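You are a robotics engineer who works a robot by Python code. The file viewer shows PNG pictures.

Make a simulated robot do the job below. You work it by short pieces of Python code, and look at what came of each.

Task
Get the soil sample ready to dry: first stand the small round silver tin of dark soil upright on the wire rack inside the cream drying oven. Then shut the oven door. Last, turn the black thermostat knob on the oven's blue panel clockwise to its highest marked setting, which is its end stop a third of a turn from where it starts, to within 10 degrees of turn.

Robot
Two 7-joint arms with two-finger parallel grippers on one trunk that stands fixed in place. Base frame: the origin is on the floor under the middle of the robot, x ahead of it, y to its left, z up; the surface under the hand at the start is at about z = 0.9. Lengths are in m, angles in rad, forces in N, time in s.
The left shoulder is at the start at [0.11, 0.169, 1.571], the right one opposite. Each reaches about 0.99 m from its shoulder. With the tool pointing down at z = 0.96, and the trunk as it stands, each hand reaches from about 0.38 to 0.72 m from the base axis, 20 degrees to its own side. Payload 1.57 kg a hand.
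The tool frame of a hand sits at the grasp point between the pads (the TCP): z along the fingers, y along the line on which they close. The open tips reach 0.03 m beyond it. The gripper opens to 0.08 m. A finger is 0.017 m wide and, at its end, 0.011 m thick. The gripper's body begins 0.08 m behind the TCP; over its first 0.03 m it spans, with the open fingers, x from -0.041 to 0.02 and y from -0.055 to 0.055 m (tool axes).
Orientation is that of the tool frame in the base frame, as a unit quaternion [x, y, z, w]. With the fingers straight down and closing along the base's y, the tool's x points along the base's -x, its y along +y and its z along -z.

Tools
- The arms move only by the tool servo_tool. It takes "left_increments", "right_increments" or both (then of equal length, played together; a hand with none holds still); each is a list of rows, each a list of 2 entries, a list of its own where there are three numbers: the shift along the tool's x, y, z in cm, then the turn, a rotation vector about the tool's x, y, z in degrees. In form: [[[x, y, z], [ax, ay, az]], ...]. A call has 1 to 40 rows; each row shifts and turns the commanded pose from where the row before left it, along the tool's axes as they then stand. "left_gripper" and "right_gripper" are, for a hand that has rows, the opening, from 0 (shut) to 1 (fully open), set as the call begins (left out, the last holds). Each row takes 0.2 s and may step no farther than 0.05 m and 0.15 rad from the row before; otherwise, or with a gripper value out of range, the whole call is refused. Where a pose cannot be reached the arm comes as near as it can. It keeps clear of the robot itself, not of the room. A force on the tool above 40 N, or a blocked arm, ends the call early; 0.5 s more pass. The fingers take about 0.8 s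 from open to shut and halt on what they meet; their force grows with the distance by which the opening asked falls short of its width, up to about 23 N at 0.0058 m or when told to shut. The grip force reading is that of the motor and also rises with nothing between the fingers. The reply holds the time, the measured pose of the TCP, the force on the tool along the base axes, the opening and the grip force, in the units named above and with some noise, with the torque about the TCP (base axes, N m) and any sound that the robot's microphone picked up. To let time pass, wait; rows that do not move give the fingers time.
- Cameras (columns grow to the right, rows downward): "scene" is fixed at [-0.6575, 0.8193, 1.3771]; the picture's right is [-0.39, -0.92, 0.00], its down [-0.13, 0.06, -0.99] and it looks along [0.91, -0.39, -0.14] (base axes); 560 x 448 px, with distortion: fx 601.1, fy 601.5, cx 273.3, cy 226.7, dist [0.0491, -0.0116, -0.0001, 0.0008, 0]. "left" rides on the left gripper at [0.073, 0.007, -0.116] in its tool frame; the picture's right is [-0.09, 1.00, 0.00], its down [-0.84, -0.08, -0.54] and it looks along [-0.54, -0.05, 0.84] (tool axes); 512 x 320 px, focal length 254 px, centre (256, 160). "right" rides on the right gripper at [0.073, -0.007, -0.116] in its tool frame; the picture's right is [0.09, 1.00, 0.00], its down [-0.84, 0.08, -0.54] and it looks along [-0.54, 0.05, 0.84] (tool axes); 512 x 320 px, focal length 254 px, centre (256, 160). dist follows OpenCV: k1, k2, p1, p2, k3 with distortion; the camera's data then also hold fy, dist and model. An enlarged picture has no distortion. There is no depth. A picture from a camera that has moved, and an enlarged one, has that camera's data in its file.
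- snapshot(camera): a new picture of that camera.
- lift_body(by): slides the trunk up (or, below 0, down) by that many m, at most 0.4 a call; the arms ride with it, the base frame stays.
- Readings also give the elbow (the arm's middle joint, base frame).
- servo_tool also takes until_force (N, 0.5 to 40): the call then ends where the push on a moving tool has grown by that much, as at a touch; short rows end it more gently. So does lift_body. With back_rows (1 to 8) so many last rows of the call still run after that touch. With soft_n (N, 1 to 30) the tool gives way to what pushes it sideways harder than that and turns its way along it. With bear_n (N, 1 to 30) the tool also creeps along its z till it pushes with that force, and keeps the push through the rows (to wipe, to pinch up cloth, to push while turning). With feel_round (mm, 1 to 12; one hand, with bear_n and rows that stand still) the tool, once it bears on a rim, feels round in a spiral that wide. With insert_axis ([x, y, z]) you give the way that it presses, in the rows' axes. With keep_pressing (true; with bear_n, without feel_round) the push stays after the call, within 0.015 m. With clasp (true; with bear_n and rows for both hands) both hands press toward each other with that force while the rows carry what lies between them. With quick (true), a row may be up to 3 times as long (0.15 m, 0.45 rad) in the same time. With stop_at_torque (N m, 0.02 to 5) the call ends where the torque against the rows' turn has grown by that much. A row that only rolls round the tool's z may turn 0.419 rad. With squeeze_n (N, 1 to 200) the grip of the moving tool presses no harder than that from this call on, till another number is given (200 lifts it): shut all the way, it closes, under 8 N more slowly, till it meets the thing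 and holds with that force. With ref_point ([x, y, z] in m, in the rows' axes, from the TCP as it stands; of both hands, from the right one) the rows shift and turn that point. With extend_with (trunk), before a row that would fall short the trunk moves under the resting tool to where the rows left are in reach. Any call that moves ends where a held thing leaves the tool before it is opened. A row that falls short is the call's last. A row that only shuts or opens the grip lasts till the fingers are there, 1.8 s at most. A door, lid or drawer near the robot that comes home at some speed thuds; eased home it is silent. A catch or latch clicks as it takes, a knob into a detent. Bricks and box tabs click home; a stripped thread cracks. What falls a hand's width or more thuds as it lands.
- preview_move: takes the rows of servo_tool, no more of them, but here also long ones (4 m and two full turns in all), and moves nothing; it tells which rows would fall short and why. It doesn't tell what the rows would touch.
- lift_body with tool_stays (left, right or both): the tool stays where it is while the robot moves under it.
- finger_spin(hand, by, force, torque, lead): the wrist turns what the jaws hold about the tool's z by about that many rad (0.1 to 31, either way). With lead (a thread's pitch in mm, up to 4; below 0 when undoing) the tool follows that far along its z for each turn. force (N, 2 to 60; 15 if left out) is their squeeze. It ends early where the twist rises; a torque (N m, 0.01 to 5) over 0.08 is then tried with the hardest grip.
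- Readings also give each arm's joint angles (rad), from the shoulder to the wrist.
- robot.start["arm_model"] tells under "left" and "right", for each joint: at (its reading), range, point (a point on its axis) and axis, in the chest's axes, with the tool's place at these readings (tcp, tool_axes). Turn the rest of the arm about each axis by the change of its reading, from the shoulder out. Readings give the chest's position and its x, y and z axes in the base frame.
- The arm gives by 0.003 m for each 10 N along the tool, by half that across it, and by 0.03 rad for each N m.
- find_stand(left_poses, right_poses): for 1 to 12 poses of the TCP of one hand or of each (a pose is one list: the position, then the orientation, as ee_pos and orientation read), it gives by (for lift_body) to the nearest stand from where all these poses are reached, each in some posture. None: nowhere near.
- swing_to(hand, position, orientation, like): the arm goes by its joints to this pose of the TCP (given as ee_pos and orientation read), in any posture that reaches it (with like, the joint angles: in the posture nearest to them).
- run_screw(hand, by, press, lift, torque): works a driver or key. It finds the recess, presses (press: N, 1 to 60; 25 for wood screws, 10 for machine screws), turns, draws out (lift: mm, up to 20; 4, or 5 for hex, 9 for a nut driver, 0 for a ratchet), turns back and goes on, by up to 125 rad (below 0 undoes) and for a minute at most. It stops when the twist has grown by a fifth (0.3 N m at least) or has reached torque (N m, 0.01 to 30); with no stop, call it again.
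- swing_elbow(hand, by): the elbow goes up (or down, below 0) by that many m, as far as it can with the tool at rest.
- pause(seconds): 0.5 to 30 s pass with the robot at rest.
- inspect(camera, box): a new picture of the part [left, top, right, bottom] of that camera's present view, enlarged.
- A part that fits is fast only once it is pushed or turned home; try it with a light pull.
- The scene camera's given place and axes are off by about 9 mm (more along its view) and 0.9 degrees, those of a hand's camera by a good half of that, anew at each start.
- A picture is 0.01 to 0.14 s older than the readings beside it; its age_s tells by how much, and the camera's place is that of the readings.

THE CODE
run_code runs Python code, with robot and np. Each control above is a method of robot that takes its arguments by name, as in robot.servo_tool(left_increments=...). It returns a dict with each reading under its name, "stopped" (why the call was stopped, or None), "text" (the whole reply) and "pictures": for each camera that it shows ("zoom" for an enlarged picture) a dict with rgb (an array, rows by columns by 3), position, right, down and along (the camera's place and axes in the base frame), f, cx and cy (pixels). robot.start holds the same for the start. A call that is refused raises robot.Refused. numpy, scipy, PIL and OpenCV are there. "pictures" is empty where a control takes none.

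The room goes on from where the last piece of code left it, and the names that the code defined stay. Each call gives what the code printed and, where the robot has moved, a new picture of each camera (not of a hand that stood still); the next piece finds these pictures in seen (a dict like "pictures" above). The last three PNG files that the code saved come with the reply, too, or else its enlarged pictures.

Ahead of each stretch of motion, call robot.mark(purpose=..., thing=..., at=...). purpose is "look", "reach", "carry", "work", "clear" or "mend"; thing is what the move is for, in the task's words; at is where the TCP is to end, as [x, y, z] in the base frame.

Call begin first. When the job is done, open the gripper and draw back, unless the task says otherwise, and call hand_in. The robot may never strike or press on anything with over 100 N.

Request:
begin()

```text
The code runs in /workdir/runs/start0.
time_s: 0.0
left_ee_pos: [0.6546, 0.1691, 1.2888]
left_orientation: [-0.001, 1.0, -0.001, 0.0]
left_wrist_force: [-0.8, -0.1, -0.4]
left_wrist_torque: [-0.02, -0.01, -0.02]
left_finger_gap: 0.0802
left_gripper_force: 0.0
left_joint angles: [0.857, 0.611, -0.541, 0.099, 0.264, -0.691, 0.342]
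left_elbow: [0.4726, 0.2329, 1.5066]
right_ee_pos: [0.5967, 0.0437, 1.3106]
right_orientation: [0.001, 1.0, 0.0, -0.001]
right_wrist_force: [0.6, 0.2, -0.7]
right_wrist_torque: [0.01, -0.01, 0.05]
right_finger_gap: 0.0799
right_gripper_force: 0.0
right_joint angles: [0.515, 0.653, -0.569, 0.093, 0.398, -0.691, 0.794]
right_elbow: [0.4594, -0.0957, 1.5301]
trunk travel left (down, up): [-0.884, 0.006]
chest position: [0.0046, 0.0021, 1.4837]
chest axes: [[1.0, 0.0004, -0.0033], [-0.0004, 1.0, -0.0005], [0.0033, 0.0005, 1.0]]
at 0 s; pictures: scene, right, left
```

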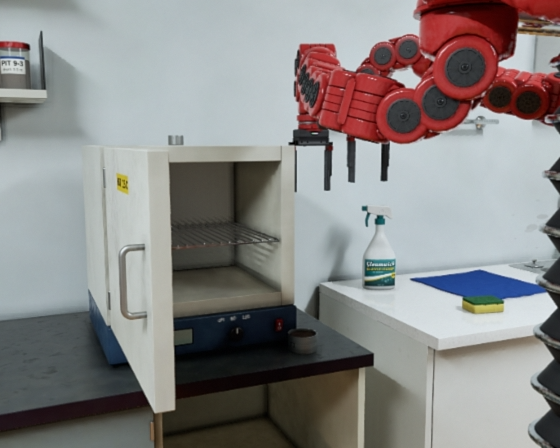

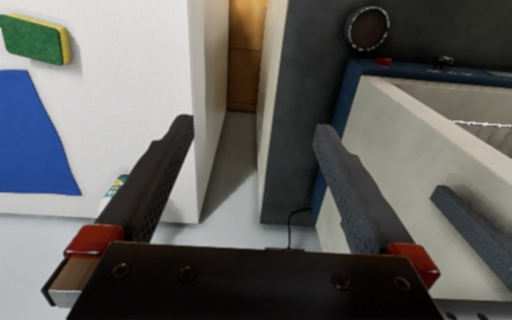

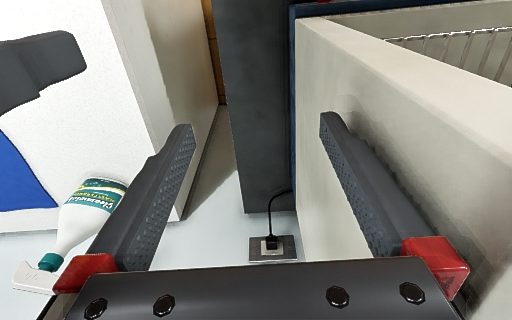

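```python
import json
s=robot.start
print(s.keys())
for k,v in s['pictures'].items():
    print(k,{a:(b if a!='rgb' else b.shape) for a,b in v.items()})
print(json.dumps(s['arm_model'],default=lambda o:np.asarray(o).tolist()))
print(s['text'])
r=robot.inspect(camera='scene',box=[70,120,350,420])
z1=r['pictures']['zoom']
print({a:(b if a!='rgb' else b.shape) for a,b in z1.items()})
r=robot.inspect(camera='scene',box=[200,290,330,380])
z2=r['pictures']['zoom']
print({a:(b if a!='rgb' else b.shape) for a,b in z2.items()})
r=robot.inspect(camera='right',box=[320,0,512,130])
z3=r['pictures']['zoom']
print({a:(b if a!='rgb' else b.shape) for a,b in z3.items()})
```

```text
dict_keys(['stopped', 'text', 'time_s', 'left_ee_pos', 'left_orientation', 'left_wrist_force', 'left_wrist_torque', 'left_finger_gap', 'left_gripper_force', 'left_joint angles', 'left_elbow', 'right_ee_pos', 'right_orientation', 'right_wrist_force', 'right_wrist_torque', 'right_finger_gap', 'right_gripper_force', 'right_joint angles', 'right_elbow', 'trunk travel left (down, up)', 'chest position', 'chest axes', 'pictures', 'arm_model'])
scene {'position': array([-0.6575,  0.8193,  1.3771]), 'right': array([-0.3889, -0.9213,  0.    ]), 'down': array([-0.1316,  0.0556, -0.9897]), 'along': array([ 0.9118, -0.385 , -0.1429]), 'f': 601.1, 'cx': 273.3, 'cy': 226.7, 'fy': 601.5, 'dist': array([ 0.0491, -0.0116, -0.0001,  0.0008,  0.    ]), 'model': 'radial', 'age_s': 0.106, 'rgb': (448, 560, 3)}
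right {'position': array([0.5214, 0.0373, 1.4267]), 'right': array([-9.470e-02,  9.955e-01, -2.000e-04]), 'down': array([0.8373, 0.0798, 0.5409]), 'along': array([ 0.5385,  0.0511, -0.8411]), 'f': 254.3, 'cx': 256.0, 'cy': 160.0, 'age_s': 0.053, 'rgb': (320, 512, 3)}
left {'position': array([0.5823, 0.1781, 1.4058]), 'right': array([ 0.091 ,  0.9959, -0.0019]), 'down': array([ 0.8377, -0.0755,  0.5409]), 'along': array([ 0.5385, -0.0508, -0.8411]), 'f': 254.3, 'cx': 256.0, 'cy': 160.0, 'age_s': 0.052, 'rgb': (320, 512, 3)}
{"left": {"at": [0.85643, 0.61087, -0.54123, 0.09896, 0.26424, -0.69132, 0.34261], "range": [[-2.46091, 2.46091], [-0.41888, 0.64577], [-0.62832, 0.62832], [-0.29671, 0.64577], [-2.86234, 2.86234], [-0.68068, 0.68068], [-3.00197, 3.00197]], "point": [[0.1048, 0.1685, 0.086], [0.1624, 0.2344, -0.0656], [0.2523, 0.293, -0.0376], [0.4647, 0.2329, 0.0233], [0.512, 0.216, 0.0513], [0.6451, 0.1687, 0.0232], [0.6454, 0.1687, -0.0368]], "axis": [[-0.0033, -0.0005, 1.0], [2.2666, -1.9654, 0.0065], [-0.3458, -0.3924, 1.9304], [-0.8141, -3.8067, -0.9198], [-0.8226, 0.2936, -0.4869], [-1.0054, -2.8265, -0.0056], [-0.0054, 0.0, 1.0]], "slides": [false, false, false, false, false, false, false], "tcp": [0.6463, 0.1687, -0.1918], "tool_axes": [[-1.0, -0.0009, -0.0054], [-0.0009, 1.0, 0.0], [0.0054, 0.0, -1.0]]}, "right": {"at": [0.51557, 0.65188, -0.56968, 0.09268, 0.39828, -0.69063, 0.79395], "range": [[-2.46091, 2.46091], [-0.41888, 0.64577], [-0.62832, 0.62832], [-0.29671, 0.64577], [-2.86234, 2.86234], [-0.68068, 0.68068], [-3.00197, 3.00197]], "point": [[0.1048, -0.1702, 0.0858], [0.184, -0.2148, -0.0599], [0.2847, -0.2362, -0.0197], [0.4522, -0.0945, 0.046], [0.4874, -0.0585, 0.0738], [0.5865, 0.0422, 0.0455], [0.5868, 0.0422, -0.0145]], "axis": [[0.0033, 0.0005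, -1.0], [-1.479, -2.6101, -0.0064], [0.6598, -0.3694, -1.8516], [2.1, -3.1166, 1.37], [0.612, 0.6252, 0.4843], [2.14, -2.1024, 0.0102], [0.0055, 0.0008, -1.0]], "slides": [false, false, false, false, false, false, false], "tcp": [0.5877, 0.0424, -0.1695], "tool_axes": [[-1.0, -0.0004, -0.0055], [-0.0004, 1.0, 0.0008], [0.0055, 0.0008, -1.0]]}}
time_s: 0.0
left_ee_pos: [0.6546, 0.1691, 1.2888]
left_orientation: [-0.001, 1.0, -0.001, 0.0]
left_wrist_force: [-0.8, -0.1, -0.4]
left_wrist_torque: [-0.02, -0.01, -0.02]
left_finger_gap: 0.0802
left_gripper_force: 0.0
left_joint angles: [0.857, 0.611, -0.541, 0.099, 0.264, -0.691, 0.342]
left_elbow: [0.4726, 0.2329, 1.5066]
right_ee_pos: [0.5967, 0.0437, 1.3106]
right_orientation: [0.001, 1.0, 0.0, -0.001]
right_wrist_force: [0.6, 0.2, -0.7]
right_wrist_torque: [0.01, -0.01, 0.05]
right_finger_gap: 0.0799
right_gripper_force: 0.0
right_joint angles: [0.515, 0.653, -0.569, 0.093, 0.398, -0.691, 0.794]
right_elbow: [0.4594, -0.0957, 1.5301]
trunk travel left (down, up): [-0.884, 0.006]
chest position: [0.0046, 0.0021, 1.4837]
chest axes: [[1.0, 0.0004, -0.0033], [-0.0004, 1.0, -0.0005], [0.0033, 0.0005, 1.0]]
{'position': array([-0.6575,  0.8193,  1.3771]), 'right': array([-0.3889, -0.9213,  0.    ]), 'down': array([-0.1316,  0.0556, -0.9897]), 'along': array([ 0.9118, -0.385 , -0.1429]), 'f': 896.6, 'cx': 373.7, 'cy': 158.7, 'age_s': 0.106, 'rgb': (445, 560, 3)}
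{'position': array([-0.6575,  0.8193,  1.3771]), 'right': array([-0.3889, -0.9213,  0.    ]), 'down': array([-0.1316,  0.0556, -0.9897]), 'along': array([ 0.9118, -0.385 , -0.1429]), 'f': 2592.2, 'cx': 315.6, 'cy': -243.1, 'age_s': 0.106, 'rgb': (445, 560, 3)}
{'position': array([0.5214, 0.0373, 1.4267]), 'right': array([-9.470e-02,  9.955e-01, -2.000e-04]), 'down': array([0.8373, 0.0798, 0.5409]), 'along': array([ 0.5385,  0.0511, -0.8411]), 'f': 626.1, 'cx': -118.2, 'cy': 393.8, 'age_s': 0.053, 'rgb': (320, 512, 3)}
at 0 s; pictures: 002_zoom.png, 003_zoom.png, 004_zoom.png
```

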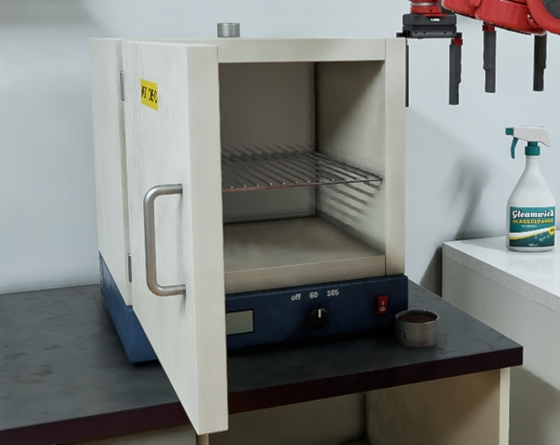

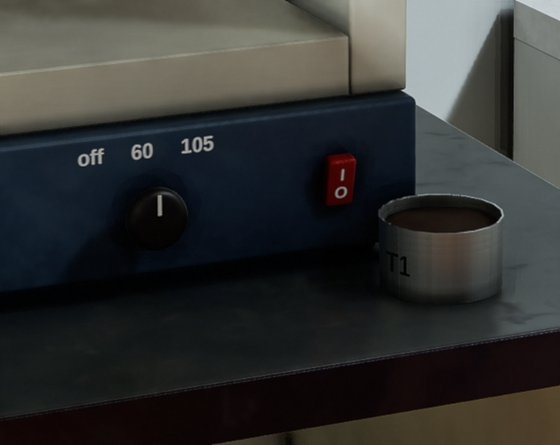

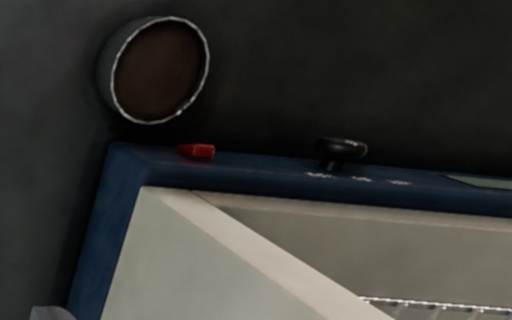

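```python
import cv2
from PIL import Image
from scipy.spatial.transform import Rotation as Rot
def ray(p,u,v):
    if 'dist' in p:
        K=np.array([[p['f'],0,p['cx']],[0,p['fy'],p['cy']],[0,0,1.]])
        x,y=cv2.undistortPoints(np.array([[[u,v]]],float),K,np.array(p['dist']))[0,0]
    else:
        x=(u-p['cx'])/p['f']; y=(v-p['cy'])/p['f']
    d=x*np.array(p['right'])+y*np.array(p['down'])+np.array(p['along'])
    return np.array(p['position']),d/np.linalg.norm(d)
def tri(*obs):
    A=np.zeros((3,3));b=np.zeros(3);rs=[ray(*o) for o in obs]
    for o,d in rs:
        M=np.eye(3)-np.outer(d,d);A+=M;b+=M@o
    X=np.linalg.solve(A,b)
    return X,[round(float(np.linalg.norm(np.cross(X-o,d))),4) for o,d in rs]
def onplane(p,u,v,ax,val):
    o,d=ray(p,u,v);return o+d*(val-o[ax])/d[ax]
def proj(p,X):
    q=np.array(X)-np.array(p['position'])
    x,y,z=q@p['right'],q@p['down'],q@p['along']
    x/=z;y/=z
    if 'dist' in p:
        k=p['dist'];r2=x*x+y*y;s=1+k[0]*r2+k[1]*r2*r2
        return np.array([p['cx']+p['f']*x*s,p['cy']+p['fy']*y*s])
    return np.array([p['cx']+p['f']*x,p['cy']+p['f']*y])
np.set_printoptions(precision=4,suppress=True)
S=s['pictures']['scene'];R0=s['pictures']['right'];L0=s['pictures']['left']
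print('tin',tri((z2,441,213),(z3,161,70)))
print('knob',tri((z2,159,219),(z3,342,145)))
print('switch',tri((z2,341,180),(z3,198,151)))
print('60',tri((z2,142,152),(z3,362,180)))
print('105',tri((z2,198,146),(z3,320,175)))
print('blue corner',tri((z2,413,94),(z3,115,145)))
print('cream corner low',tri((z2,406,89),(z3,142,186)))
z4=robot.inspect(camera='left',box=[256,0,512,160])['pictures']['zoom']
z5=robot.inspect(camera='scene',box=[160,135,310,255])['pictures']['zoom']
z6=robot.inspect(camera='scene',box=[270,100,400,204])['pictures']['zoom']
```

```text
tin (array([0.5494, 0.2362, 0.9369]), [0.0006, 0.0006])
knob (array([0.5844, 0.3834, 0.9415]), [0.001, 0.001])
switch (array([0.5968, 0.2754, 0.9468]), [0.0007, 0.0007])
60 (array([0.6015, 0.3865, 0.9733]), [0.0011, 0.0011])
105 (array([0.601 , 0.3552, 0.9732]), [0.001, 0.001])
blue corner (array([0.6011, 0.2151, 0.9813]), [0.0142, 0.0142])
cream corner low (array([0.6168, 0.2263, 0.987 ]), [0.0002, 0.0002])
at 0 s; pictures: 005_zoom.png, 006_zoom.png, 007_zoom.png
```

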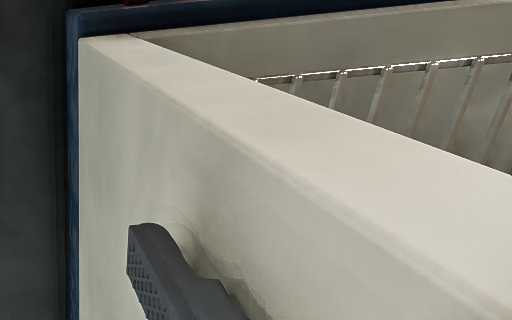

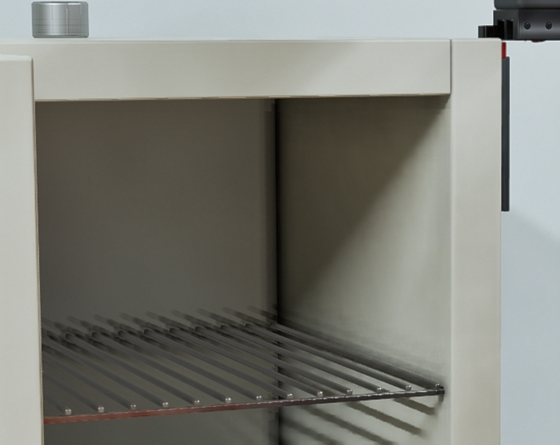

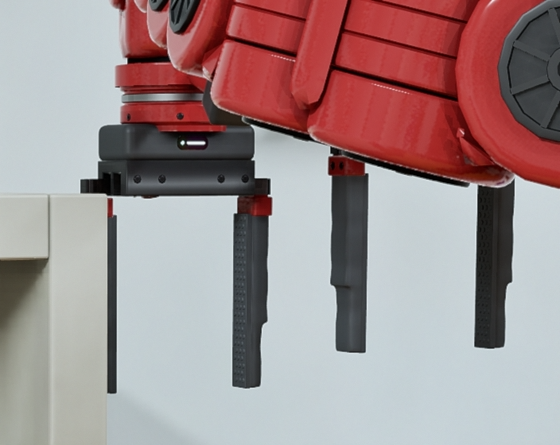

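```python
def T(r,h): return np.array(r[h+'_ee_pos']),Rot.from_quat(r[h+'_orientation']).as_matrix()
for h in ['left','right']:
    p,Rm=T(s,h)
    for sg in [-1,1]:
        print(h,sg,proj(z6,p+Rm@np.array([0,sg*0.0455,0.03])))
print('cream low corner L',tri((z2,406,89),(z4,79,39)), tri((z3,142,186),(z4,79,39)))
print('inner low corner',tri((z2,351,94),(z4,131,34),(z3,190,191)))
for n,(p,u,v) in dict(topR=(z5,500,40),inTopR=(z5,450,95),inTopL=(z5,36,101),inBotR=(z2,348,37),botR=(z2,406,89),botL=(z2,0,135),inBotL=(z2,0,74),rackR=(z5,443,391),rackL=(z5,45,420),hingeTop=(z1,123,40),hingeBot=(z1,131,305)).items():
    print(n,onplane(p,u,v,0,0.617))
for n,(p,u,v) in dict(edgeR=(z1,523,346),edgeL=(z1,0,429),edgeM=(z1,230,392),blueFoot=(z1,131,362),tinbot=(z2,443,303),back=(z1,0,293)).items():
    print(n,onplane(p,u,v,2,0.9))
z7=robot.inspect(camera='scene',box=[80,130,200,226])['pictures']['zoom']
z8=robot.inspect(camera='scene',box=[80,230,220,342])['pictures']['zoom']
z9=robot.inspect(camera='scene',box=[80,320,220,432])['pictures']['zoom']
```

```text
left -1 [243.4682 377.8935]
left 1 [ 99.5329 383.2867]
right -1 [486.5162 340.5841]
right 1 [347.4138 344.7275]
cream low corner L (array([0.6143, 0.2297, 0.9885]), [0.0019, 0.0019]) (array([0.618 , 0.2325, 0.9738]), [0.0018, 0.0018])
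inner low corner (array([0.6156, 0.2631, 0.9884]), [0.0024, 0.0053, 0.0034])
topR [0.617  0.2285 1.3632]
inTopR [0.617  0.2624 1.3296]
inTopL [0.617  0.5218 1.3296]
inBotR [0.617  0.2618 1.0204]
botR [0.617  0.2264 0.9871]
botL [0.617  0.4604 0.9876]
inBotL [0.617  0.4598 1.0204]
rackR [0.617  0.2669 1.1442]
rackL [0.617  0.5211 1.1436]
hingeTop [0.617  0.6538 1.3625]
hingeBot [0.617  0.6573 0.9874]
edgeR [0.4608 0.1005 0.9   ]
edgeL [0.4607 0.8363 0.9   ]
edgeM [0.4624 0.5537 0.9   ]
blueFoot [0.6248 0.6595 0.9   ]
tinbot [0.5169 0.251  0.9   ]
back [1.07   0.8313 0.9   ]
at 0 s; pictures: 008_zoom.png, 009_zoom.png, 010_zoom.png
```

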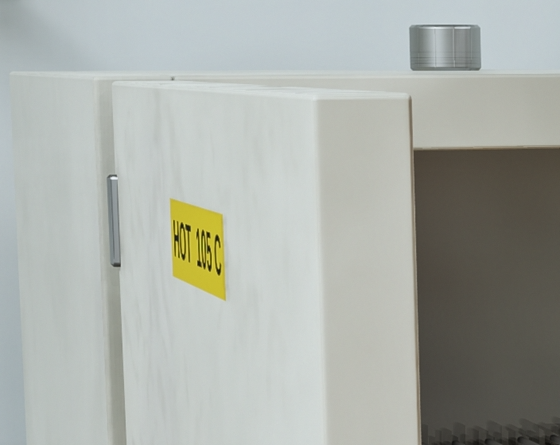

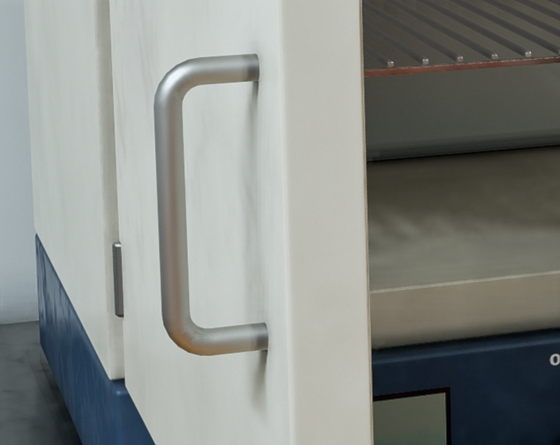

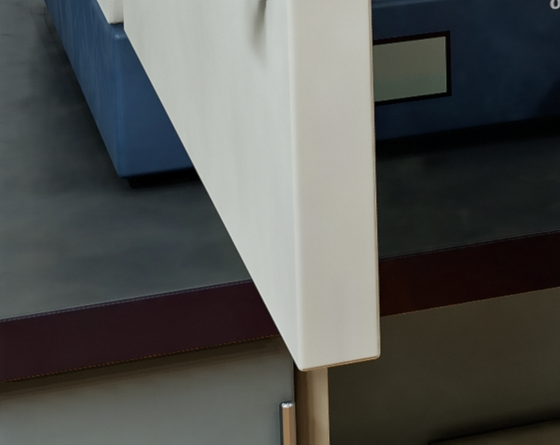

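```python
for z in [0.987,0.99,0.993]:
    print(z,'door outer bottom',onplane(z9,301,370,2,z),'inner',onplane(z9,380,357,2,z),'hinge side outer',onplane(z9,124,25,2,z))
for x in [0.17,0.2,0.22]:
    print('top',onplane(z7,318,98,0,x),onplane(z7,410,95,0,x))
print('hinge',onplane(z7,114,220,0,0.612),onplane(z8,118,280,0,0.612))
print('oven left front edge', onplane(z7,97,80,0,0.617),onplane(z8,110,380,0,0.617))
print('oven back left', onplane(z7,11,72,1,0.66),onplane(z8,35,235,1,0.66))
print('back inner corner', onplane(z5,277,324,1,0.262),onplane(z5,277,200,1,0.262))
# rack front bar
for u,v in [(68,411),(101,408),(133,406),(165,404),(196,402),(228,400),(259,398),(289,396),(320,394),(350,391),(379,389),(409,387),(439,386)]:
    print(onplane(z5,u,v,0,0.63))
print('L rack',[onplane(z4,u,v,2,1.147) for u,v in [(258,80),(297,76),(341,72),(386,68),(432,63),(478,59)]])
print('R rack',[onplane(z3,u,v,2,1.147) for u,v in [(360,298),(505,306)]])
# tin rim
for u,v in [(378,213),(504,210),(441,194),(441,232)]: print('rim',onplane(z2,u,v,2,0.937))
for u,v in [(163,17),(209,58),(148,123),(112,85)]: print('rimR',onplane(z3,u,v,2,0.937))
z10=robot.inspect(camera='scene',box=[215,305,265,345])['pictures']['zoom']
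z11=robot.inspect(camera='right',box=[410,30,490,80])['pictures']['zoom']
z12=robot.inspect(camera='right',box=[330,0,426,60])['pictures']['zoom']
```

```text
0.987 door outer bottom [0.1676 0.6557 0.987 ] inner [0.1669 0.6267 0.987 ] hinge side outer [0.6111 0.656  0.987 ]
0.99 door outer bottom [0.1612 0.6569 0.99  ] inner [0.1606 0.6282 0.99  ] hinge side outer [0.6013 0.6573 0.99  ]
0.993 door outer bottom [0.1549 0.6582 0.993 ] inner [0.1542 0.6297 0.993 ] hinge side outer [0.5915 0.6585 0.993 ]
top [0.17   0.6545 1.3617] [0.17   0.6272 1.3624]
top [0.2    0.6486 1.3611] [0.2    0.6202 1.3618]
top [0.22   0.6446 1.3607] [0.22   0.6156 1.3615]
hinge [0.612  0.6578 1.3008] [0.612  0.6575 1.0425]
oven left front edge [0.617  0.662  1.3619] [0.617  0.6631 0.987 ]
oven back left [1.016  0.66   1.3618] [1.017  0.66   0.9733]
back inner corner [0.948  0.262  1.1448] [0.9453 0.262  1.24  ]
[0.63   0.5041 1.1456]
[0.63   0.484  1.1461]
[0.63   0.4643 1.146 ]
[0.63   0.4444 1.1458]
[0.63   0.4249 1.1457]
[0.63   0.4045 1.1456]
[0.63   0.3845 1.1455]
[0.63   0.365  1.1455]
[0.63   0.3446 1.1454]
[0.63   0.3246 1.146 ]
[0.63   0.3051 1.146 ]
[0.63   0.2847 1.1459]
[0.63   0.264  1.1453]
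L rack [array([0.627 , 0.2937, 1.147 ]), array([0.6269, 0.3113, 1.147 ]), array([0.627, 0.331, 1.147]), array([0.6272, 0.3511, 1.147 ]), array([0.627 , 0.3713, 1.147 ]), array([0.6272, 0.3915, 1.147 ])]
R rack [array([0.6237, 0.2792, 1.147 ]), array([0.6211, 0.3517, 1.147 ])]
rim [0.5631 0.2677 0.937 ]
rim [0.5414 0.2032 0.937 ]
rim [0.5796 0.2223 0.937 ]
rim [0.5216 0.2502 0.937 ]
rimR [0.5181 0.2263 0.937 ]
rimR [0.5387 0.2661 0.937 ]
rimR [0.5834 0.2376 0.937 ]
rimR [0.5615 0.2043 0.937 ]
at 0 s; pictures: 011_zoom.png, 012_zoom.png, 013_zoom.png
```

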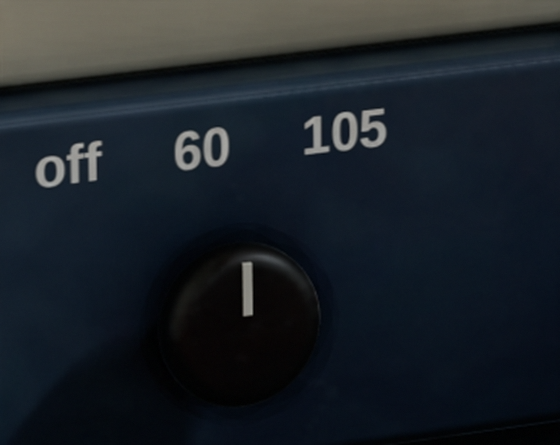

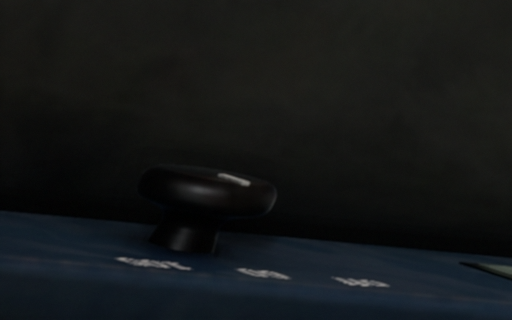

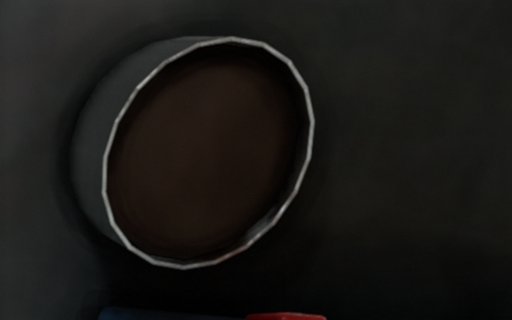

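```python
from scipy.spatial.transform import Slerp
from scipy.interpolate import PchipInterpolator, CubicSpline
def Rp(phi,yaw=0,roll=0):
    # fingers phi deg below level, pointing along yaw; roll about base x afterwards
    th=np.radians(90-phi)
    M=np.array([[-np.cos(th),0,np.sin(th)],[0,1,0],[-np.sin(th),0,-np.cos(th)]])
    return Rot.from_euler('x',roll,degrees=True).as_matrix()@Rot.from_euler('z',yaw,degrees=True).as_matrix()@M
def rows_from(p,Rm,poses):
    rows=[]
    for q,Q in poses:
        rows.append([list(map(float,Rm.T@(q-p)*100)),list(map(float,np.degrees(Rot.from_matrix(Rm.T@Q).as_rotvec())))])
        p,Rm=q,Q
    return rows
def path(keys,step=0.035,astep=0.11,ease=True):
    # smooth path through key poses -> list of poses (without the first)
    P=np.array([k[0] for k in keys],float);Rs=Rot.from_matrix([k[1] for k in keys])
    d=[max(np.linalg.norm(P[i+1]-P[i])/step,(Rs[i].inv()*Rs[i+1]).magnitude()/astep) for i in range(len(P)-1)]
    t=np.r_[0,np.cumsum(d)]
    f=PchipInterpolator(t,P) if len(P)>2 else (lambda x:P[0]+np.outer(x/t[-1],P[1]-P[0]))
    sl=Slerp(t,Rs)
    n=int(np.ceil(t[-1]))+(2 if ease else 0)
    w=np.ones(n)
    if ease and n>=5: w[0]=.45;w[1]=.85;w[-1]=.3;w[-2]=.65
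    tt=np.clip(np.cumsum(w)/w.sum()*t[-1],0,t[-1])
    return list(zip(f(tt),sl(tt).as_matrix()))
def chk(rows): return len(rows),round(max(np.linalg.norm(r[0]) for r in rows),2),round(max(np.linalg.norm(r[1]) for r in rows),2)
AM=s['arm_model']
def fk(q,h='left',cp=None):
    m=AM[h];Rm=np.eye(3);t=np.zeros(3);pts=[]
    for i in range(7):
        a=np.array(m['axis'][i]);c=np.array(m['point'][i])
        pts.append(Rm@c+t)
        Ri=Rot.from_rotvec(a*(q[i]-m['at'][i])).as_matrix()
        t=Rm@(c-Ri@c)+t;Rm=Rm@Ri
    pts.append(Rm@np.array(m['tcp'])+t)
    C=np.array(s['chest axes']).T;cp=np.array(s['chest position'] if cp is None else cp)
    return np.array(pts)@C.T+cp, C@Rm@np.array(m['tool_axes']).T
print(fk(s['left_joint angles']))
print('oven side',onplane(L0,296,22,2,0.987),onplane(L0,297,200,2,0.987),onplane(L0,300,255,2,0.987))
p0,Q0=T(s,'left')
G=Rp(30); tin=np.array([0.550,0.236,0.924])
grasp=tin-0.012*G[:,2]; pre=grasp-0.08*G[:,2]
keys=[(p0,Q0),(np.array([0.565,0.167,1.285]),Rp(87)),(np.array([0.50,0.20,1.16]),Rp(62)),(pre,G)]
ps=path(keys);rows=rows_from(p0,Q0,ps);print(chk(rows),grasp,pre)
pv=robot.preview_move(left_increments=rows);print(pv)
more=[(grasp,G),(np.array([0.50,0.30,1.10]),G),(np.array([0.54,0.39,1.20]),G),(np.array([0.70,0.395,1.20]),G),(np.array([0.70,0.395,1.178]),G)]
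pv=robot.preview_move(left_increments=rows_from(p0,Q0,ps+more));print(pv['text'])
```

```text
(array([[0.1096, 0.1707, 1.5693],
       [0.1667, 0.2366, 1.4174],
       [0.2566, 0.2953, 1.4452],
       [0.4692, 0.2355, 1.5055],
       [0.5166, 0.2186, 1.5333],
       [0.6497, 0.1715, 1.5049],
       [0.6499, 0.1715, 1.4449],
       [0.6505, 0.1715, 1.2899]]), array([[-1.    , -0.0018,  0.0036],
       [-0.0018,  1.    , -0.0004],
       [-0.0036, -0.0004, -1.    ]]))
oven side [0.6185 0.2323 0.987 ] [0.9616 0.2323 0.987 ] [1.1503 0.2392 0.987 ]
(15, np.float64(3.95), np.float64(5.61)) [0.5396 0.236  0.93  ] [0.4703 0.236  0.97  ]
{'stopped': None, 'text': 'left hand would fall short: row 2, 3, 4, 5, 6, 7, 8, 9, 10, 11, 12, 13, 14, 15 (row 2: joint 3, 6 at its end (1 is at the shoulder); short by 0.025 m and 0.017 rad; another posture of the arm reaches the last pose; with extend_with the robot looks for a place from which the rows are in reach)', 'left hand would fall short': 'row 2, 3, 4, 5, 6, 7, 8, 9, 10, 11, 12, 13, 14, 15 (row 2: joint 3, 6 at its end (1 is at the shoulder); short by 0.025 m and 0.017 rad; another posture of the arm reaches the last pose; with extend_with the robot looks for a place from which the rows are in reach)', 'pictures': {}}
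left hand would fall short: row 2, 3, 4, 5, 6, 7, 8, 9, 10, 11, 12, 13, 14, 15, 16, 17, 18, 19, 20 (row 2: joint 3, 6 at its end (1 is at the shoulder); short by 0.025 m and 0.017 rad; another posture of the arm reaches the last pose; with extend_with the robot looks for a place from which the rows are in reach)
at 0 s; pictures: scene
```

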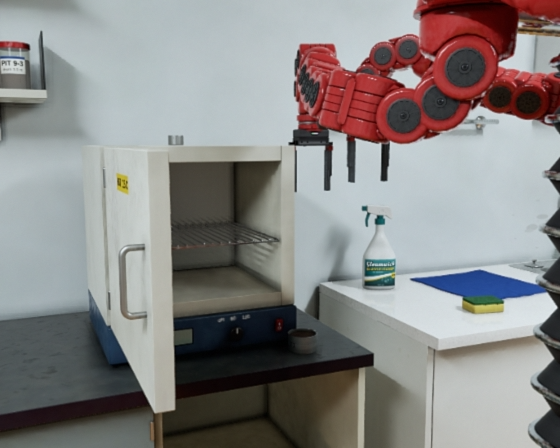

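```python
from scipy.optimize import least_squares
lo=np.array(AM['left']['range'])[:,0];hi=np.array(AM['left']['range'])[:,1]
gear=np.array([np.linalg.norm(a) for a in AM['left']['axis']])
def ik(p,Q,q0,dz=0,h='left',w=0.01):
    cp=np.array(s['chest position'])+[0,0,dz]
    q0=np.clip(q0,lo+1e-4,hi-1e-4)
    def f(q):
        pts,Rm=fk(q,h,cp)
        return np.r_[(pts[-1]-p),0.2*Rot.from_matrix(Rm@Q.T).as_rotvec(),w*0.1*(q-q0)*gear]
    r=least_squares(f,q0,bounds=(lo,hi),max_nfev=60)
    pts,Rm=fk(r.x,h,cp)
    return r.x,np.linalg.norm(r.fun[:6]),pts
rng=np.random.default_rng(0)
def enum(p,Q,dz=0,n=25,h='left'):
    out=[]
    for i in range(n):
        q,e,pts=ik(np.array(p),Q,rng.uniform(lo,hi)*0.8,dz,h)
        if e<0.002: out.append((q,pts))
    out.sort(key=lambda o:o[0][0])
    for q,pts in out: print('   ',np.round(q,2),'elbow',np.round(pts[3],2),'wrist',np.round(pts[5],2))
    return out
print(gear)
import time;t=time.time()
print('grasp');enum(grasp,G)
print('rack');enum([0.70,0.395,1.18],G)
print('back');enum([0.565,0.167,1.285],Rp(87))
print(time.time()-t)
```

```text
[1.     3.0001 2.     4.     1.     3.     1.    ]
grasp
    [-1.35 -0.05  0.35 -0.23 -2.76 -0.4  -1.8 ] elbow [0.24 0.12 1.13] wrist [0.35 0.24 1.04]
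    [-0.95  0.08  0.41 -0.05  0.09  0.19  0.93] elbow [0.32 0.1  1.17] wrist [0.35 0.24 1.04]
    [-0.7  -0.12  0.31  0.35 -0.68 -0.17  1.64] elbow [0.19 0.24 1.13] wrist [0.35 0.24 1.04]
    [-0.42 -0.07  0.48  0.27  1.76 -0.02 -0.65] elbow [0.24 0.29 1.18] wrist [0.35 0.24 1.04]
    [-0.37 -0.07  0.47  0.27  1.78 -0.03 -0.72] elbow [0.23 0.29 1.18] wrist [0.35 0.24 1.04]
    [-0.37 -0.09  0.29  0.19 -2.86 -0.14 -2.66] elbow [0.18 0.24 1.12] wrist [0.35 0.24 1.04]
    [-0.04 -0.04  0.04  0.29 -1.98 -0.    2.07] elbow [0.19 0.15 1.08] wrist [0.35 0.24 1.04]
    [-0.01 -0.06  0.24  0.48  0.24 -0.22  0.26] elbow [0.18 0.24 1.11] wrist [0.35 0.24 1.04]
    [ 0.   -0.05  0.3   0.25  2.46 -0.11 -1.93] elbow [0.18 0.27 1.12] wrist [0.35 0.24 1.04]
    [ 0.19  0.26  0.04 -0.19 -0.28  0.35  0.06] elbow [0.45 0.22 1.2 ] wrist [0.35 0.24 1.04]
    [ 0.26 -0.05  0.15  0.49  0.5  -0.25 -0.21] elbow [0.17 0.23 1.09] wrist [0.35 0.24 1.04]
    [ 0.29 -0.04 -0.12  0.3  -2.14  0.06  1.79] elbow [0.21 0.12 1.09] wrist [0.35 0.24 1.04]
    [ 0.33  0.26 -0.02 -0.2  -0.28  0.35 -0.04] elbow [0.45 0.24 1.2 ] wrist [0.35 0.24 1.04]
    [ 0.52 -0.05 -0.22  0.29 -2.23  0.1   1.57] elbow [0.24 0.1  1.1 ] wrist [0.35 0.24 1.04]
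    [ 0.6   0.25 -0.14 -0.2  -0.27  0.34 -0.24] elbow [0.44 0.28 1.2 ] wrist [0.35 0.24 1.04]
    [ 0.66  0.25 -0.17 -0.2  -0.28  0.33 -0.28] elbow [0.43 0.29 1.2 ] wrist [0.35 0.24 1.04]
    [ 0.7  -0.07 -0.03  0.47  0.72 -0.31 -0.96] elbow [0.18 0.17 1.08] wrist [0.35 0.24 1.04]
    [ 0.77 -0.07 -0.07  0.47  0.73 -0.32 -1.06] elbow [0.18 0.16 1.09] wrist [0.35 0.24 1.04]
    [ 0.94 -0.1  -0.14  0.45  0.73 -0.35 -1.32] elbow [0.2  0.14 1.1 ] wrist [0.35 0.24 1.04]
    [ 0.97  0.21 -0.29 -0.18 -0.3   0.28 -0.5 ] elbow [0.4  0.33 1.2 ] wrist [0.35 0.24 1.04]
    [ 2.28 -0.09 -0.23 -0.3   2.68 -0.26  1.12] elbow [0.18 0.28 1.11] wrist [0.35 0.24 1.04]
rack
    [-0.35  0.28  0.49  0.04 -1.47  0.22  1.82] elbow [0.43 0.22 1.29] wrist [0.51 0.39 1.29]
    [-0.35  0.3   0.49  0.01 -1.45  0.23  1.71] elbow [0.44 0.22 1.3 ] wrist [0.51 0.39 1.29]
    [-0.17  0.19  0.43  0.18 -1.76  0.21  2.32] elbow [0.39 0.27 1.22] wrist [0.51 0.39 1.29]
    [-0.15  0.19  0.42  0.19 -1.8   0.21  2.35] elbow [0.38 0.27 1.22] wrist [0.51 0.39 1.29]
    [-0.14  0.46  0.38 -0.15 -1.32  0.2   1.06] elbow [0.48 0.24 1.4 ] wrist [0.51 0.39 1.29]
    [-0.13  0.47  0.63 -0.19  1.59 -0.34 -2.24] elbow [0.4  0.32 1.42] wrist [0.51 0.4  1.29]
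    [-0.    0.2   0.63  0.3   1.45 -0.35 -0.41] elbow [0.33 0.36 1.29] wrist [0.51 0.4  1.29]
    [ 0.04  0.51  0.27 -0.2  -1.16  0.19  0.8 ] elbow [0.49 0.27 1.43] wrist [0.51 0.39 1.29]
    [ 0.05  0.21  0.6   0.33  1.36 -0.36 -0.31] elbow [0.32 0.36 1.28] wrist [0.51 0.4  1.29]
    [ 0.13  0.21  0.55  0.37  1.25 -0.38 -0.2 ] elbow [0.32 0.37 1.27] wrist [0.51 0.39 1.29]
    [ 0.33  0.22  0.39  0.45  1.03 -0.45 -0.07] elbow [0.33 0.39 1.23] wrist [0.51 0.39 1.29]
    [ 0.44  0.23  0.29  0.48  0.92 -0.49 -0.08] elbow [0.34 0.38 1.21] wrist [0.51 0.4  1.29]
    [ 0.63  0.54 -0.16 -0.25 -0.62  0.16  0.42] elbow [0.5  0.33 1.47] wrist [0.51 0.39 1.29]
    [ 0.7   0.21 -0.2   0.28 -2.86  0.29  2.44] elbow [0.41 0.27 1.18] wrist [0.51 0.4  1.29]
    [ 0.72  0.54 -0.23 -0.24 -0.56  0.15  0.4 ] elbow [0.49 0.33 1.47] wrist [0.51 0.39 1.29]
    [ 0.76  0.2  -0.11  0.52  0.44 -0.6  -0.4 ] elbow [0.38 0.32 1.17] wrist [0.51 0.39 1.29]
    [ 1.01  0.16 -0.47  0.49 -0.1  -0.59 -0.92] elbow [0.41 0.25 1.22] wrist [0.51 0.4  1.29]
    [ 1.14  0.12 -0.61  0.46 -0.3  -0.55 -1.1 ] elbow [0.41 0.24 1.26] wrist [0.51 0.4  1.29]
    [ 1.2   0.1  -0.56  0.19  2.86  0.22  2.23] elbow [0.39 0.26 1.23] wrist [0.51 0.39 1.29]
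    [ 1.2   0.1  -0.56  0.19  2.86  0.22  2.23] elbow [0.39 0.26 1.23] wrist [0.51 0.39 1.29]
    [ 1.28  0.52 -0.63 -0.14 -0.43  0.02  0.4 ] elbow [0.42 0.36 1.45] wrist [0.51 0.4  1.29]
    [ 1.72  0.1  -0.63 -0.06  1.95  0.05  3.  ] elbow [0.33 0.38 1.26] wrist [0.51 0.4  1.29]
    [ 1.72  0.1  -0.63 -0.06  1.95  0.05  3.  ] elbow [0.33 0.38 1.26] wrist [0.51 0.4  1.29]
back
    [-0.77  0.36  0.63  0.12 -2.64  0.6   2.84] elbow [0.43 0.12 1.36] wrist [0.55 0.17 1.5 ]
    [-0.77  0.36  0.63  0.12 -2.64  0.6   2.84] elbow [0.43 0.12 1.36] wrist [0.55 0.17 1.5 ]
    [-0.77  0.36  0.63  0.12 -2.64  0.6   2.84] elbow [0.43 0.12 1.36] wrist [0.55 0.17 1.5 ]
    [-0.77  0.36  0.63  0.12 -2.64  0.6   2.84] elbow [0.43 0.12 1.36] wrist [0.55 0.17 1.5 ]
    [-0.77  0.36  0.63  0.12 -2.64  0.6   2.84] elbow [0.43 0.12 1.36] wrist [0.55 0.17 1.5 ]
14.931487560272217
at 0 s; pictures: none, as the robot has not moved
```

```python
def follow(ps,q,dz=0,show=True,h='left'):
    out=[]
    for i,(p,Q) in enumerate(ps):
        q,e,pts=ik(p,Q,q,dz,h,w=0.05)
        out.append((q,e,pts))
        if show: print(i+1,np.round(p,3),'q',np.round(q,2),'e %.4f'%e,'elb',np.round(pts[3],2),'wr',np.round(pts[5],2))
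    return out
q0=np.array(s['left_joint angles'])
cands={
'A':[(p0,Q0),(np.array([0.625,0.163,1.27]),Rp(72)),(np.array([0.56,0.165,1.18]),Rp(55)),(np.array([0.50,0.21,1.06]),Rp(38)),(pre,G)],
'B':[(p0,Q0),(np.array([0.64,0.158,1.24]),Rp(78)),(np.array([0.58,0.158,1.15]),Rp(60)),(np.array([0.50,0.21,1.04]),Rp(38)),(pre,G)],
}
for k,keys in cands.items():
    ps=path(keys);print(k);follow(ps,q0)
    print(robot.preview_move(left_increments=rows_from(p0,Q0,ps))['text'])
```

```text
A
1 [0.652 0.168 1.288] q [ 0.9   0.62 -0.57  0.1   0.27 -0.67  0.36] e 0.0000 elb [0.46 0.24 1.51] wr [0.64 0.17 1.5 ]
2 [0.644 0.165 1.284] q [ 0.99  0.65 -0.63  0.09  0.34 -0.63  0.39] e 0.0056 elb [0.45 0.24 1.51] wr [0.62 0.17 1.5 ]
3 [0.633 0.163 1.276] q [ 0.99  0.65 -0.63  0.07  0.34 -0.61  0.38] e 0.0292 elb [0.45 0.24 1.51] wr [0.62 0.17 1.49]
4 [0.62  0.163 1.265] q [ 0.99  0.65 -0.63  0.05  0.34 -0.58  0.36] e 0.0532 elb [0.45 0.24 1.51] wr [0.62 0.17 1.48]
5 [0.6   0.163 1.241] q [ 0.96  0.65 -0.63 -0.    0.35 -0.5   0.3 ] e 0.0768 elb [0.45 0.23 1.51] wr [0.62 0.17 1.44]
6 [0.578 0.164 1.208] q [ 0.46  0.65 -0.45 -0.3   0.13 -0.07  0.37] e 0.0591 elb [0.48 0.12 1.54] wr [0.51 0.15 1.35]
7 [0.558 0.165 1.177] q [ 0.69  0.65 -0.63 -0.3   0.38 -0.01  0.25] e 0.0460 elb [0.45 0.14 1.51] wr [0.47 0.16 1.32]
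8 [0.542 0.171 1.149] q [ 0.76  0.63 -0.63 -0.3   0.51  0.    0.05] e 0.0495 elb [0.46 0.16 1.5 ] wr [0.47 0.17 1.31]
9 [0.527 0.183 1.12 ] q [ 1.15  0.33 -0.63 -0.3   0.58  0.28 -0.81] e 0.0479 elb [0.44 0.3  1.35] wr [0.38 0.17 1.22]
10 [0.513 0.197 1.091] q [ 1.69  0.13 -0.63 -0.29  0.45  0.29 -1.53] e 0.0006 elb [0.33 0.38 1.27] wr [0.35 0.2  1.24]
11 [0.501 0.209 1.062] q [ 1.72  0.12 -0.56 -0.29  0.21  0.28 -1.44] e 0.0001 elb [0.31 0.39 1.24] wr [0.33 0.21 1.19]
12 [0.489 0.219 1.031] q [ 1.73  0.12 -0.5  -0.28 -0.01  0.27 -1.36] e 0.0001 elb [0.3  0.4  1.22] wr [0.31 0.22 1.16]
13 [0.479 0.228 1.   ] q [ 1.73  0.11 -0.45 -0.27 -0.22  0.25 -1.26] e 0.0001 elb [0.28 0.4  1.19] wr [0.3  0.23 1.12]
14 [0.473 0.234 0.98 ] q [ 1.73  0.11 -0.42 -0.25 -0.37  0.24 -1.17] e 0.0001 elb [0.27 0.4  1.18] wr [0.29 0.23 1.09]
15 [0.47  0.236 0.97 ] q [ 1.73  0.1  -0.4  -0.24 -0.43  0.24 -1.13] e 0.0000 elb [0.27 0.4  1.18] wr [0.28 0.24 1.08]
left hand would fall short: row 2, 3, 4, 5, 6, 7, 8, 9, 10, 11, 12, 13, 14, 15 (row 2: joint 3, 6 at its end (1 is at the shoulder); short by 0.006 m and 0.052 rad; another posture of the arm reaches the last pose; with extend_with the robot looks for a place from which the rows are in reach)
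B
1 [0.653 0.166 1.278] q [ 0.89  0.61 -0.58  0.1   0.25 -0.67  0.36] e 0.0000 elb [0.46 0.23 1.5 ] wr [0.64 0.17 1.49]
2 [0.647 0.16  1.258] q [ 0.96  0.65 -0.63  0.05  0.32 -0.58  0.38] e 0.0033 elb [0.45 0.23 1.51] wr [0.62 0.16 1.47]
3 [0.637 0.158 1.233] q [ 0.93  0.65 -0.63  0.01  0.31 -0.52  0.35] e 0.0217 elb [0.45 0.22 1.51] wr [0.62 0.16 1.44]
4 [0.621 0.158 1.206] q [ 0.89  0.65 -0.63 -0.06  0.3  -0.42  0.31] e 0.0379 elb [0.45 0.2  1.51] wr [0.6  0.16 1.4 ]
5 [0.601 0.158 1.178] q [ 0.4   0.65 -0.32 -0.3   0.34 -0.1  -0.05] e 0.0177 elb [0.49 0.15 1.55] wr [0.53 0.15 1.36]
6 [0.581 0.158 1.151] q [ 0.62  0.65 -0.63 -0.3   0.14 -0.03  0.56] e 0.0102 elb [0.45 0.11 1.51] wr [0.48 0.15 1.33]
7 [0.562 0.162 1.126] q [ 0.78  0.61 -0.63 -0.3   0.57  0.02 -0.05] e 0.0171 elb [0.46 0.17 1.49] wr [0.46 0.17 1.3 ]
8 [0.543 0.174 1.102] q [ 0.99  0.47 -0.63 -0.3   0.7   0.15 -0.54] e 0.0249 elb [0.46 0.26 1.42] wr [0.43 0.18 1.25]
9 [0.524 0.189 1.078] q [ 1.29  0.29 -0.63 -0.3   0.53  0.27 -0.96] e 0.0101 elb [0.41 0.34 1.33] wr [0.37 0.19 1.22]
10 [0.507 0.204 1.053] q [ 1.45  0.21 -0.58 -0.3   0.29  0.29 -1.12] e 0.0002 elb [0.37 0.37 1.28] wr [0.34 0.2  1.19]
11 [0.493 0.216 1.026] q [ 1.47  0.18 -0.5  -0.29  0.04  0.31 -1.08] e 0.0001 elb [0.35 0.38 1.24] wr [0.32 0.22 1.15]
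12 [0.481 0.226 0.998] q [ 1.47  0.17 -0.44 -0.28 -0.18  0.31 -1.02] e 0.0001 elb [0.33 0.39 1.21] wr [0.3  0.23 1.12]
13 [0.473 0.233 0.979] q [ 1.48  0.16 -0.4  -0.27 -0.31  0.31 -0.97] e 0.0000 elb [0.32 0.39 1.2 ] wr [0.29 0.23 1.09]
14 [0.47  0.236 0.97 ] q [ 1.48  0.15 -0.38 -0.26 -0.38  0.31 -0.94] e 0.0000 elb [0.32 0.39 1.19] wr [0.28 0.24 1.08]
left hand would fall short: row 2, 3, 4, 5, 6, 7, 8, 9, 10, 11, 12, 13, 14 (row 2: joint 3, 6 at its end (1 is at the shoulder); short by 0.015 m and 0.052 rad; another posture of the arm reaches the last pose; with extend_with the robot looks for a place from which the rows are in reach)
at 0 s; pictures: scene
```

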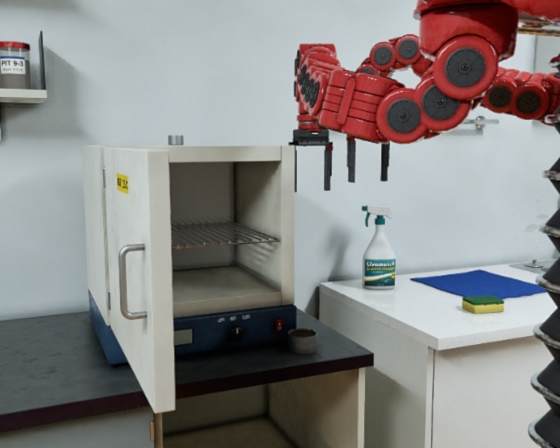

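```python
print('handle top',onplane(z8,258,68,1,0.657),'low',onplane(z8,266,337,1,0.657))
hx=onplane(z8,258,68,1,0.657)[0]
print('bar',onplane(z8,168,110,0,hx),onplane(z8,176,310,0,hx),onplane(z8,155,110,0,hx),onplane(z8,215,355,0,hx))
for x in [0.85,0.9,1.05]: print('shelf',onplane(S,46,97,0,x),'vent',onplane(z5,60,3,0,x))
pr0,Qr0=T(s,'right');qr0=np.array(s['right_joint angles'])
GR=Rp(30,25)
graspR=tin-0.012*GR[:,2]; preR=graspR-0.08*GR[:,2]
def W(w,Q): return (np.array(w)+0.215*Q[:,2],Q)
keysR=[(pr0,Qr0),W([0.585,0.0,1.42],Rp(85,3)),W([0.51,0.03,1.26],Rp(62,12)),W([0.39,0.09,1.14],Rp(41,21)),(preR,GR)]
psR=path(keysR);o=follow(psR,qr0,h='right')
print(robot.preview_move(right_increments=rows_from(pr0,Qr0,psR))['text'])
GI=Rp(30,25)
keys2=[(preR,GR),(graspR,GR)]
keys3=[(graspR,GR),(graspR+[-0.005,0.003,0.06],GR),(np.array([0.54,0.31,1.15]),GI),(np.array([0.58,0.36,1.205]),GI),(np.array([0.70,0.415,1.20]),GI)]
ps2=path(keys2)+path(keys3);o2=follow(ps2,o[-1][0],h='right')
print(robot.preview_move(right_increments=rows_from(pr0,Qr0,psR+ps2))['text'])
```

```text
handle top [0.2049 0.657  1.2235] low [0.2055 0.657  1.1224]
bar [0.2049 0.6896 1.2105] [0.2049 0.6893 1.1365] [0.2049 0.6941 1.2108] [0.2049 0.6759 1.118 ]
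shelf [0.85   0.7482 1.4725] vent [0.85   0.4493 1.3868]
shelf [0.9    0.7459 1.4757] vent [0.9    0.437  1.3871]
shelf [1.05   0.7388 1.4852] vent [1.05   0.4002 1.3881]
1 [0.598 0.034 1.297] q [ 0.55  0.64 -0.59  0.09  0.36 -0.68  0.76] e 0.0000 elb [ 0.46 -0.1   1.52] wr [0.6  0.03 1.51]
2 [0.6   0.018 1.27 ] q [ 0.62  0.64 -0.63  0.07  0.33 -0.63  0.72] e 0.0001 elb [ 0.45 -0.11  1.51] wr [0.59 0.02 1.48]
3 [0.602 0.006 1.238] q [ 0.61  0.65 -0.63  0.02  0.32 -0.57  0.65] e 0.0026 elb [ 0.45 -0.11  1.52] wr [0.59 0.01 1.45]
4 [0.604 0.001 1.207] q [ 0.59  0.64 -0.63 -0.03  0.29 -0.5   0.6 ] e 0.0002 elb [ 0.45 -0.1   1.52] wr [0.59 0.   1.42]
5 [0.605 0.005 1.174] q [ 0.53  0.64 -0.63 -0.08  0.23 -0.4   0.58] e 0.0002 elb [ 0.45 -0.08  1.51] wr [0.57 0.   1.39]
6 [0.607 0.015 1.139] q [ 0.46  0.6  -0.63 -0.12  0.06 -0.32  0.66] e 0.0001 elb [ 0.45 -0.06  1.49] wr [0.55 0.01 1.35]
7 [0.608 0.03  1.106] q [ 0.38  0.55 -0.63 -0.14 -0.23 -0.25  0.88] e 0.0002 elb [ 0.45 -0.04  1.47] wr [0.53 0.02 1.31]
8 [0.609 0.046 1.077] q [ 0.27  0.5  -0.63 -0.19 -0.76 -0.19  1.38] e 0.0015 elb [ 0.43 -0.    1.44] wr [0.52 0.03 1.27]
9 [0.605 0.064 1.055] q [ 0.21  0.44 -0.63 -0.3  -1.73 -0.2   2.4 ] e 0.0088 elb [0.42 0.02 1.41] wr [0.5  0.05 1.24]
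10 [0.591 0.088 1.036] q [ 0.21  0.39 -0.63 -0.3  -1.91 -0.27  2.47] e 0.0139 elb [0.42 0.02 1.38] wr [0.48 0.07 1.21]
11 [0.571 0.115 1.019] q [ 0.24  0.32 -0.63 -0.3  -2.09 -0.35  2.47] e 0.0146 elb [0.41 0.01 1.35] wr [0.44 0.08 1.17]
12 [0.549 0.14  1.004] q [ 0.37  0.22 -0.63 -0.3  -2.37 -0.44  2.32] e 0.0065 elb [ 0.41 -0.02  1.3 ] wr [0.4  0.09 1.14]
13 [0.528 0.162 0.991] q [ 0.4   0.16 -0.59 -0.3  -2.57 -0.49  2.23] e 0.0003 elb [ 0.39 -0.03  1.27] wr [0.37 0.1  1.12]
14 [0.503 0.183 0.979] q [ 0.32  0.14 -0.54 -0.3  -2.72 -0.52  2.27] e 0.0001 elb [ 0.38 -0.01  1.24] wr [0.34 0.11 1.1 ]
15 [0.486 0.196 0.973] q [ 0.25  0.13 -0.51 -0.29 -2.8  -0.54  2.3 ] e 0.0000 elb [ 0.36 -0.    1.23] wr [0.32 0.12 1.08]
16 [0.478 0.202 0.97 ] q [ 0.22  0.12 -0.49 -0.29 -2.83 -0.55  2.31] e 0.0000 elb [0.36 0.   1.22] wr [0.31 0.12 1.08]
right hand would fall short: row 2, 3, 4, 5, 6, 7, 8, 9, 10, 11, 12, 13, 14, 15, 16 (row 2: joint 3, 6 at its end (1 is at the shoulder); short by 0.013 m and 0.017 rad; another posture of the arm reaches the last pose; with extend_with the robot looks for a place from which the rows are in reach)
1 [0.486 0.206 0.964] q [ 0.18  0.13 -0.48 -0.27 -2.83 -0.53  2.33] e 0.0000 elb [0.35 0.01 1.22] wr [0.32 0.13 1.07]
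2 [0.503 0.214 0.954] q [ 0.11  0.14 -0.46 -0.24 -2.81 -0.5   2.36] e 0.0001 elb [0.35 0.02 1.21] wr [0.33 0.14 1.06]
3 [0.522 0.223 0.942] q [-0.01  0.15 -0.41 -0.2  -2.77 -0.45  2.41] e 0.0001 elb [0.34 0.03 1.21] wr [0.35 0.14 1.05]
4 [0.535 0.229 0.934] q [-0.12  0.17 -0.37 -0.17 -2.74 -0.41  2.47] e 0.0001 elb [0.33 0.05 1.2 ] wr [0.37 0.15 1.04]
5 [0.541 0.232 0.93 ] q [-0.19  0.17 -0.35 -0.15 -2.72 -0.4   2.5 ] e 0.0001 elb [0.33 0.05 1.2 ] wr [0.37 0.15 1.04]
6 [0.539 0.232 0.946] q [-0.09  0.17 -0.4  -0.18 -2.71 -0.42  2.44] e 0.0001 elb [0.34 0.05 1.21] wr [0.37 0.15 1.05]
7 [0.536 0.233 0.975] q [ 0.03  0.18 -0.47 -0.21 -2.67 -0.45  2.38] e 0.0001 elb [0.36 0.04 1.24] wr [0.37 0.15 1.08]
8 [0.536 0.237 1.008] q [ 0.11  0.19 -0.55 -0.24 -2.59 -0.47  2.32] e 0.0001 elb [0.37 0.04 1.26] wr [0.37 0.16 1.12]
9 [0.536 0.247 1.041] q [ 0.15  0.2  -0.61 -0.24 -2.48 -0.47  2.26] e 0.0001 elb [0.36 0.04 1.29] wr [0.37 0.17 1.15]
10 [0.537 0.262 1.073] q [-0.03  0.31 -0.63 -0.27 -2.21 -0.45  2.52] e 0.0004 elb [0.35 0.09 1.34] wr [0.37 0.18 1.18]
11 [0.538 0.28  1.104] q [-0.15  0.38 -0.63 -0.28 -2.04 -0.41  2.63] e 0.0001 elb [0.33 0.12 1.38] wr [0.37 0.2  1.21]
12 [0.539 0.299 1.133] q [-0.22  0.42 -0.63 -0.27 -1.92 -0.38  2.61] e 0.0001 elb [0.32 0.13 1.4 ] wr [0.37 0.22 1.24]
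13 [0.542 0.317 1.16 ] q [-0.3   0.46 -0.61 -0.26 -1.82 -0.35  2.58] e 0.0001 elb [0.3  0.15 1.42] wr [0.37 0.24 1.27]
14 [0.557 0.338 1.189] q [-0.42  0.5  -0.53 -0.25 -1.75 -0.31  2.51] e 0.0001 elb [0.3  0.17 1.44] wr [0.39 0.26 1.3 ]
15 [0.578 0.358 1.205] q [-0.55  0.51 -0.42 -0.22 -1.74 -0.28  2.39] e 0.0002 elb [0.3  0.18 1.44] wr [0.41 0.28 1.31]
16 [0.601 0.375 1.205] q [-0.73  0.49 -0.26 -0.17 -1.71 -0.24  2.19] e 0.0006 elb [0.31 0.2  1.43] wr [0.43 0.3  1.31]
17 [0.63  0.39  1.204] q [-0.73  0.45 -0.21  0.02 -1.03 -0.26  1.18] e 0.0023 elb [0.33 0.19 1.39] wr [0.46 0.31 1.31]
18 [0.664 0.404 1.203] q [-0.77  0.42 -0.12  0.14 -0.64 -0.29  0.66] e 0.0209 elb [0.35 0.18 1.35] wr [0.49 0.3  1.31]
19 [0.688 0.412 1.201] q [-0.74  0.41 -0.1   0.14 -0.54 -0.28  0.57] e 0.0395 elb [0.36 0.17 1.35] wr [0.5  0.29 1.31]
20 [0.7   0.415 1.2  ] q [-0.73  0.41 -0.1   0.15 -0.5  -0.27  0.53] e 0.0485 elb [0.37 0.16 1.35] wr [0.51 0.28 1.31]
right hand would fall short: row 2, 3, 4, 5, 6, 7, 8, 9, 10, 11, 12, 13, 14, 15, 16, 17, 18, 19, 20, 25, 26, 27, 28, 29, 30, 31, 32, 33, 34, 35, 36 (row 2: joint 3, 6 at its end (1 is at the shoulder); short by 0.013 m and 0.017 rad; no clear posture reaches the last pose from here; it does with the tool turned by [0.157, -0.122, 0.157] rad about the base axes; with extend_with the robot looks for a place from which the rows are in reach)
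at 0 s; pictures: scene
```

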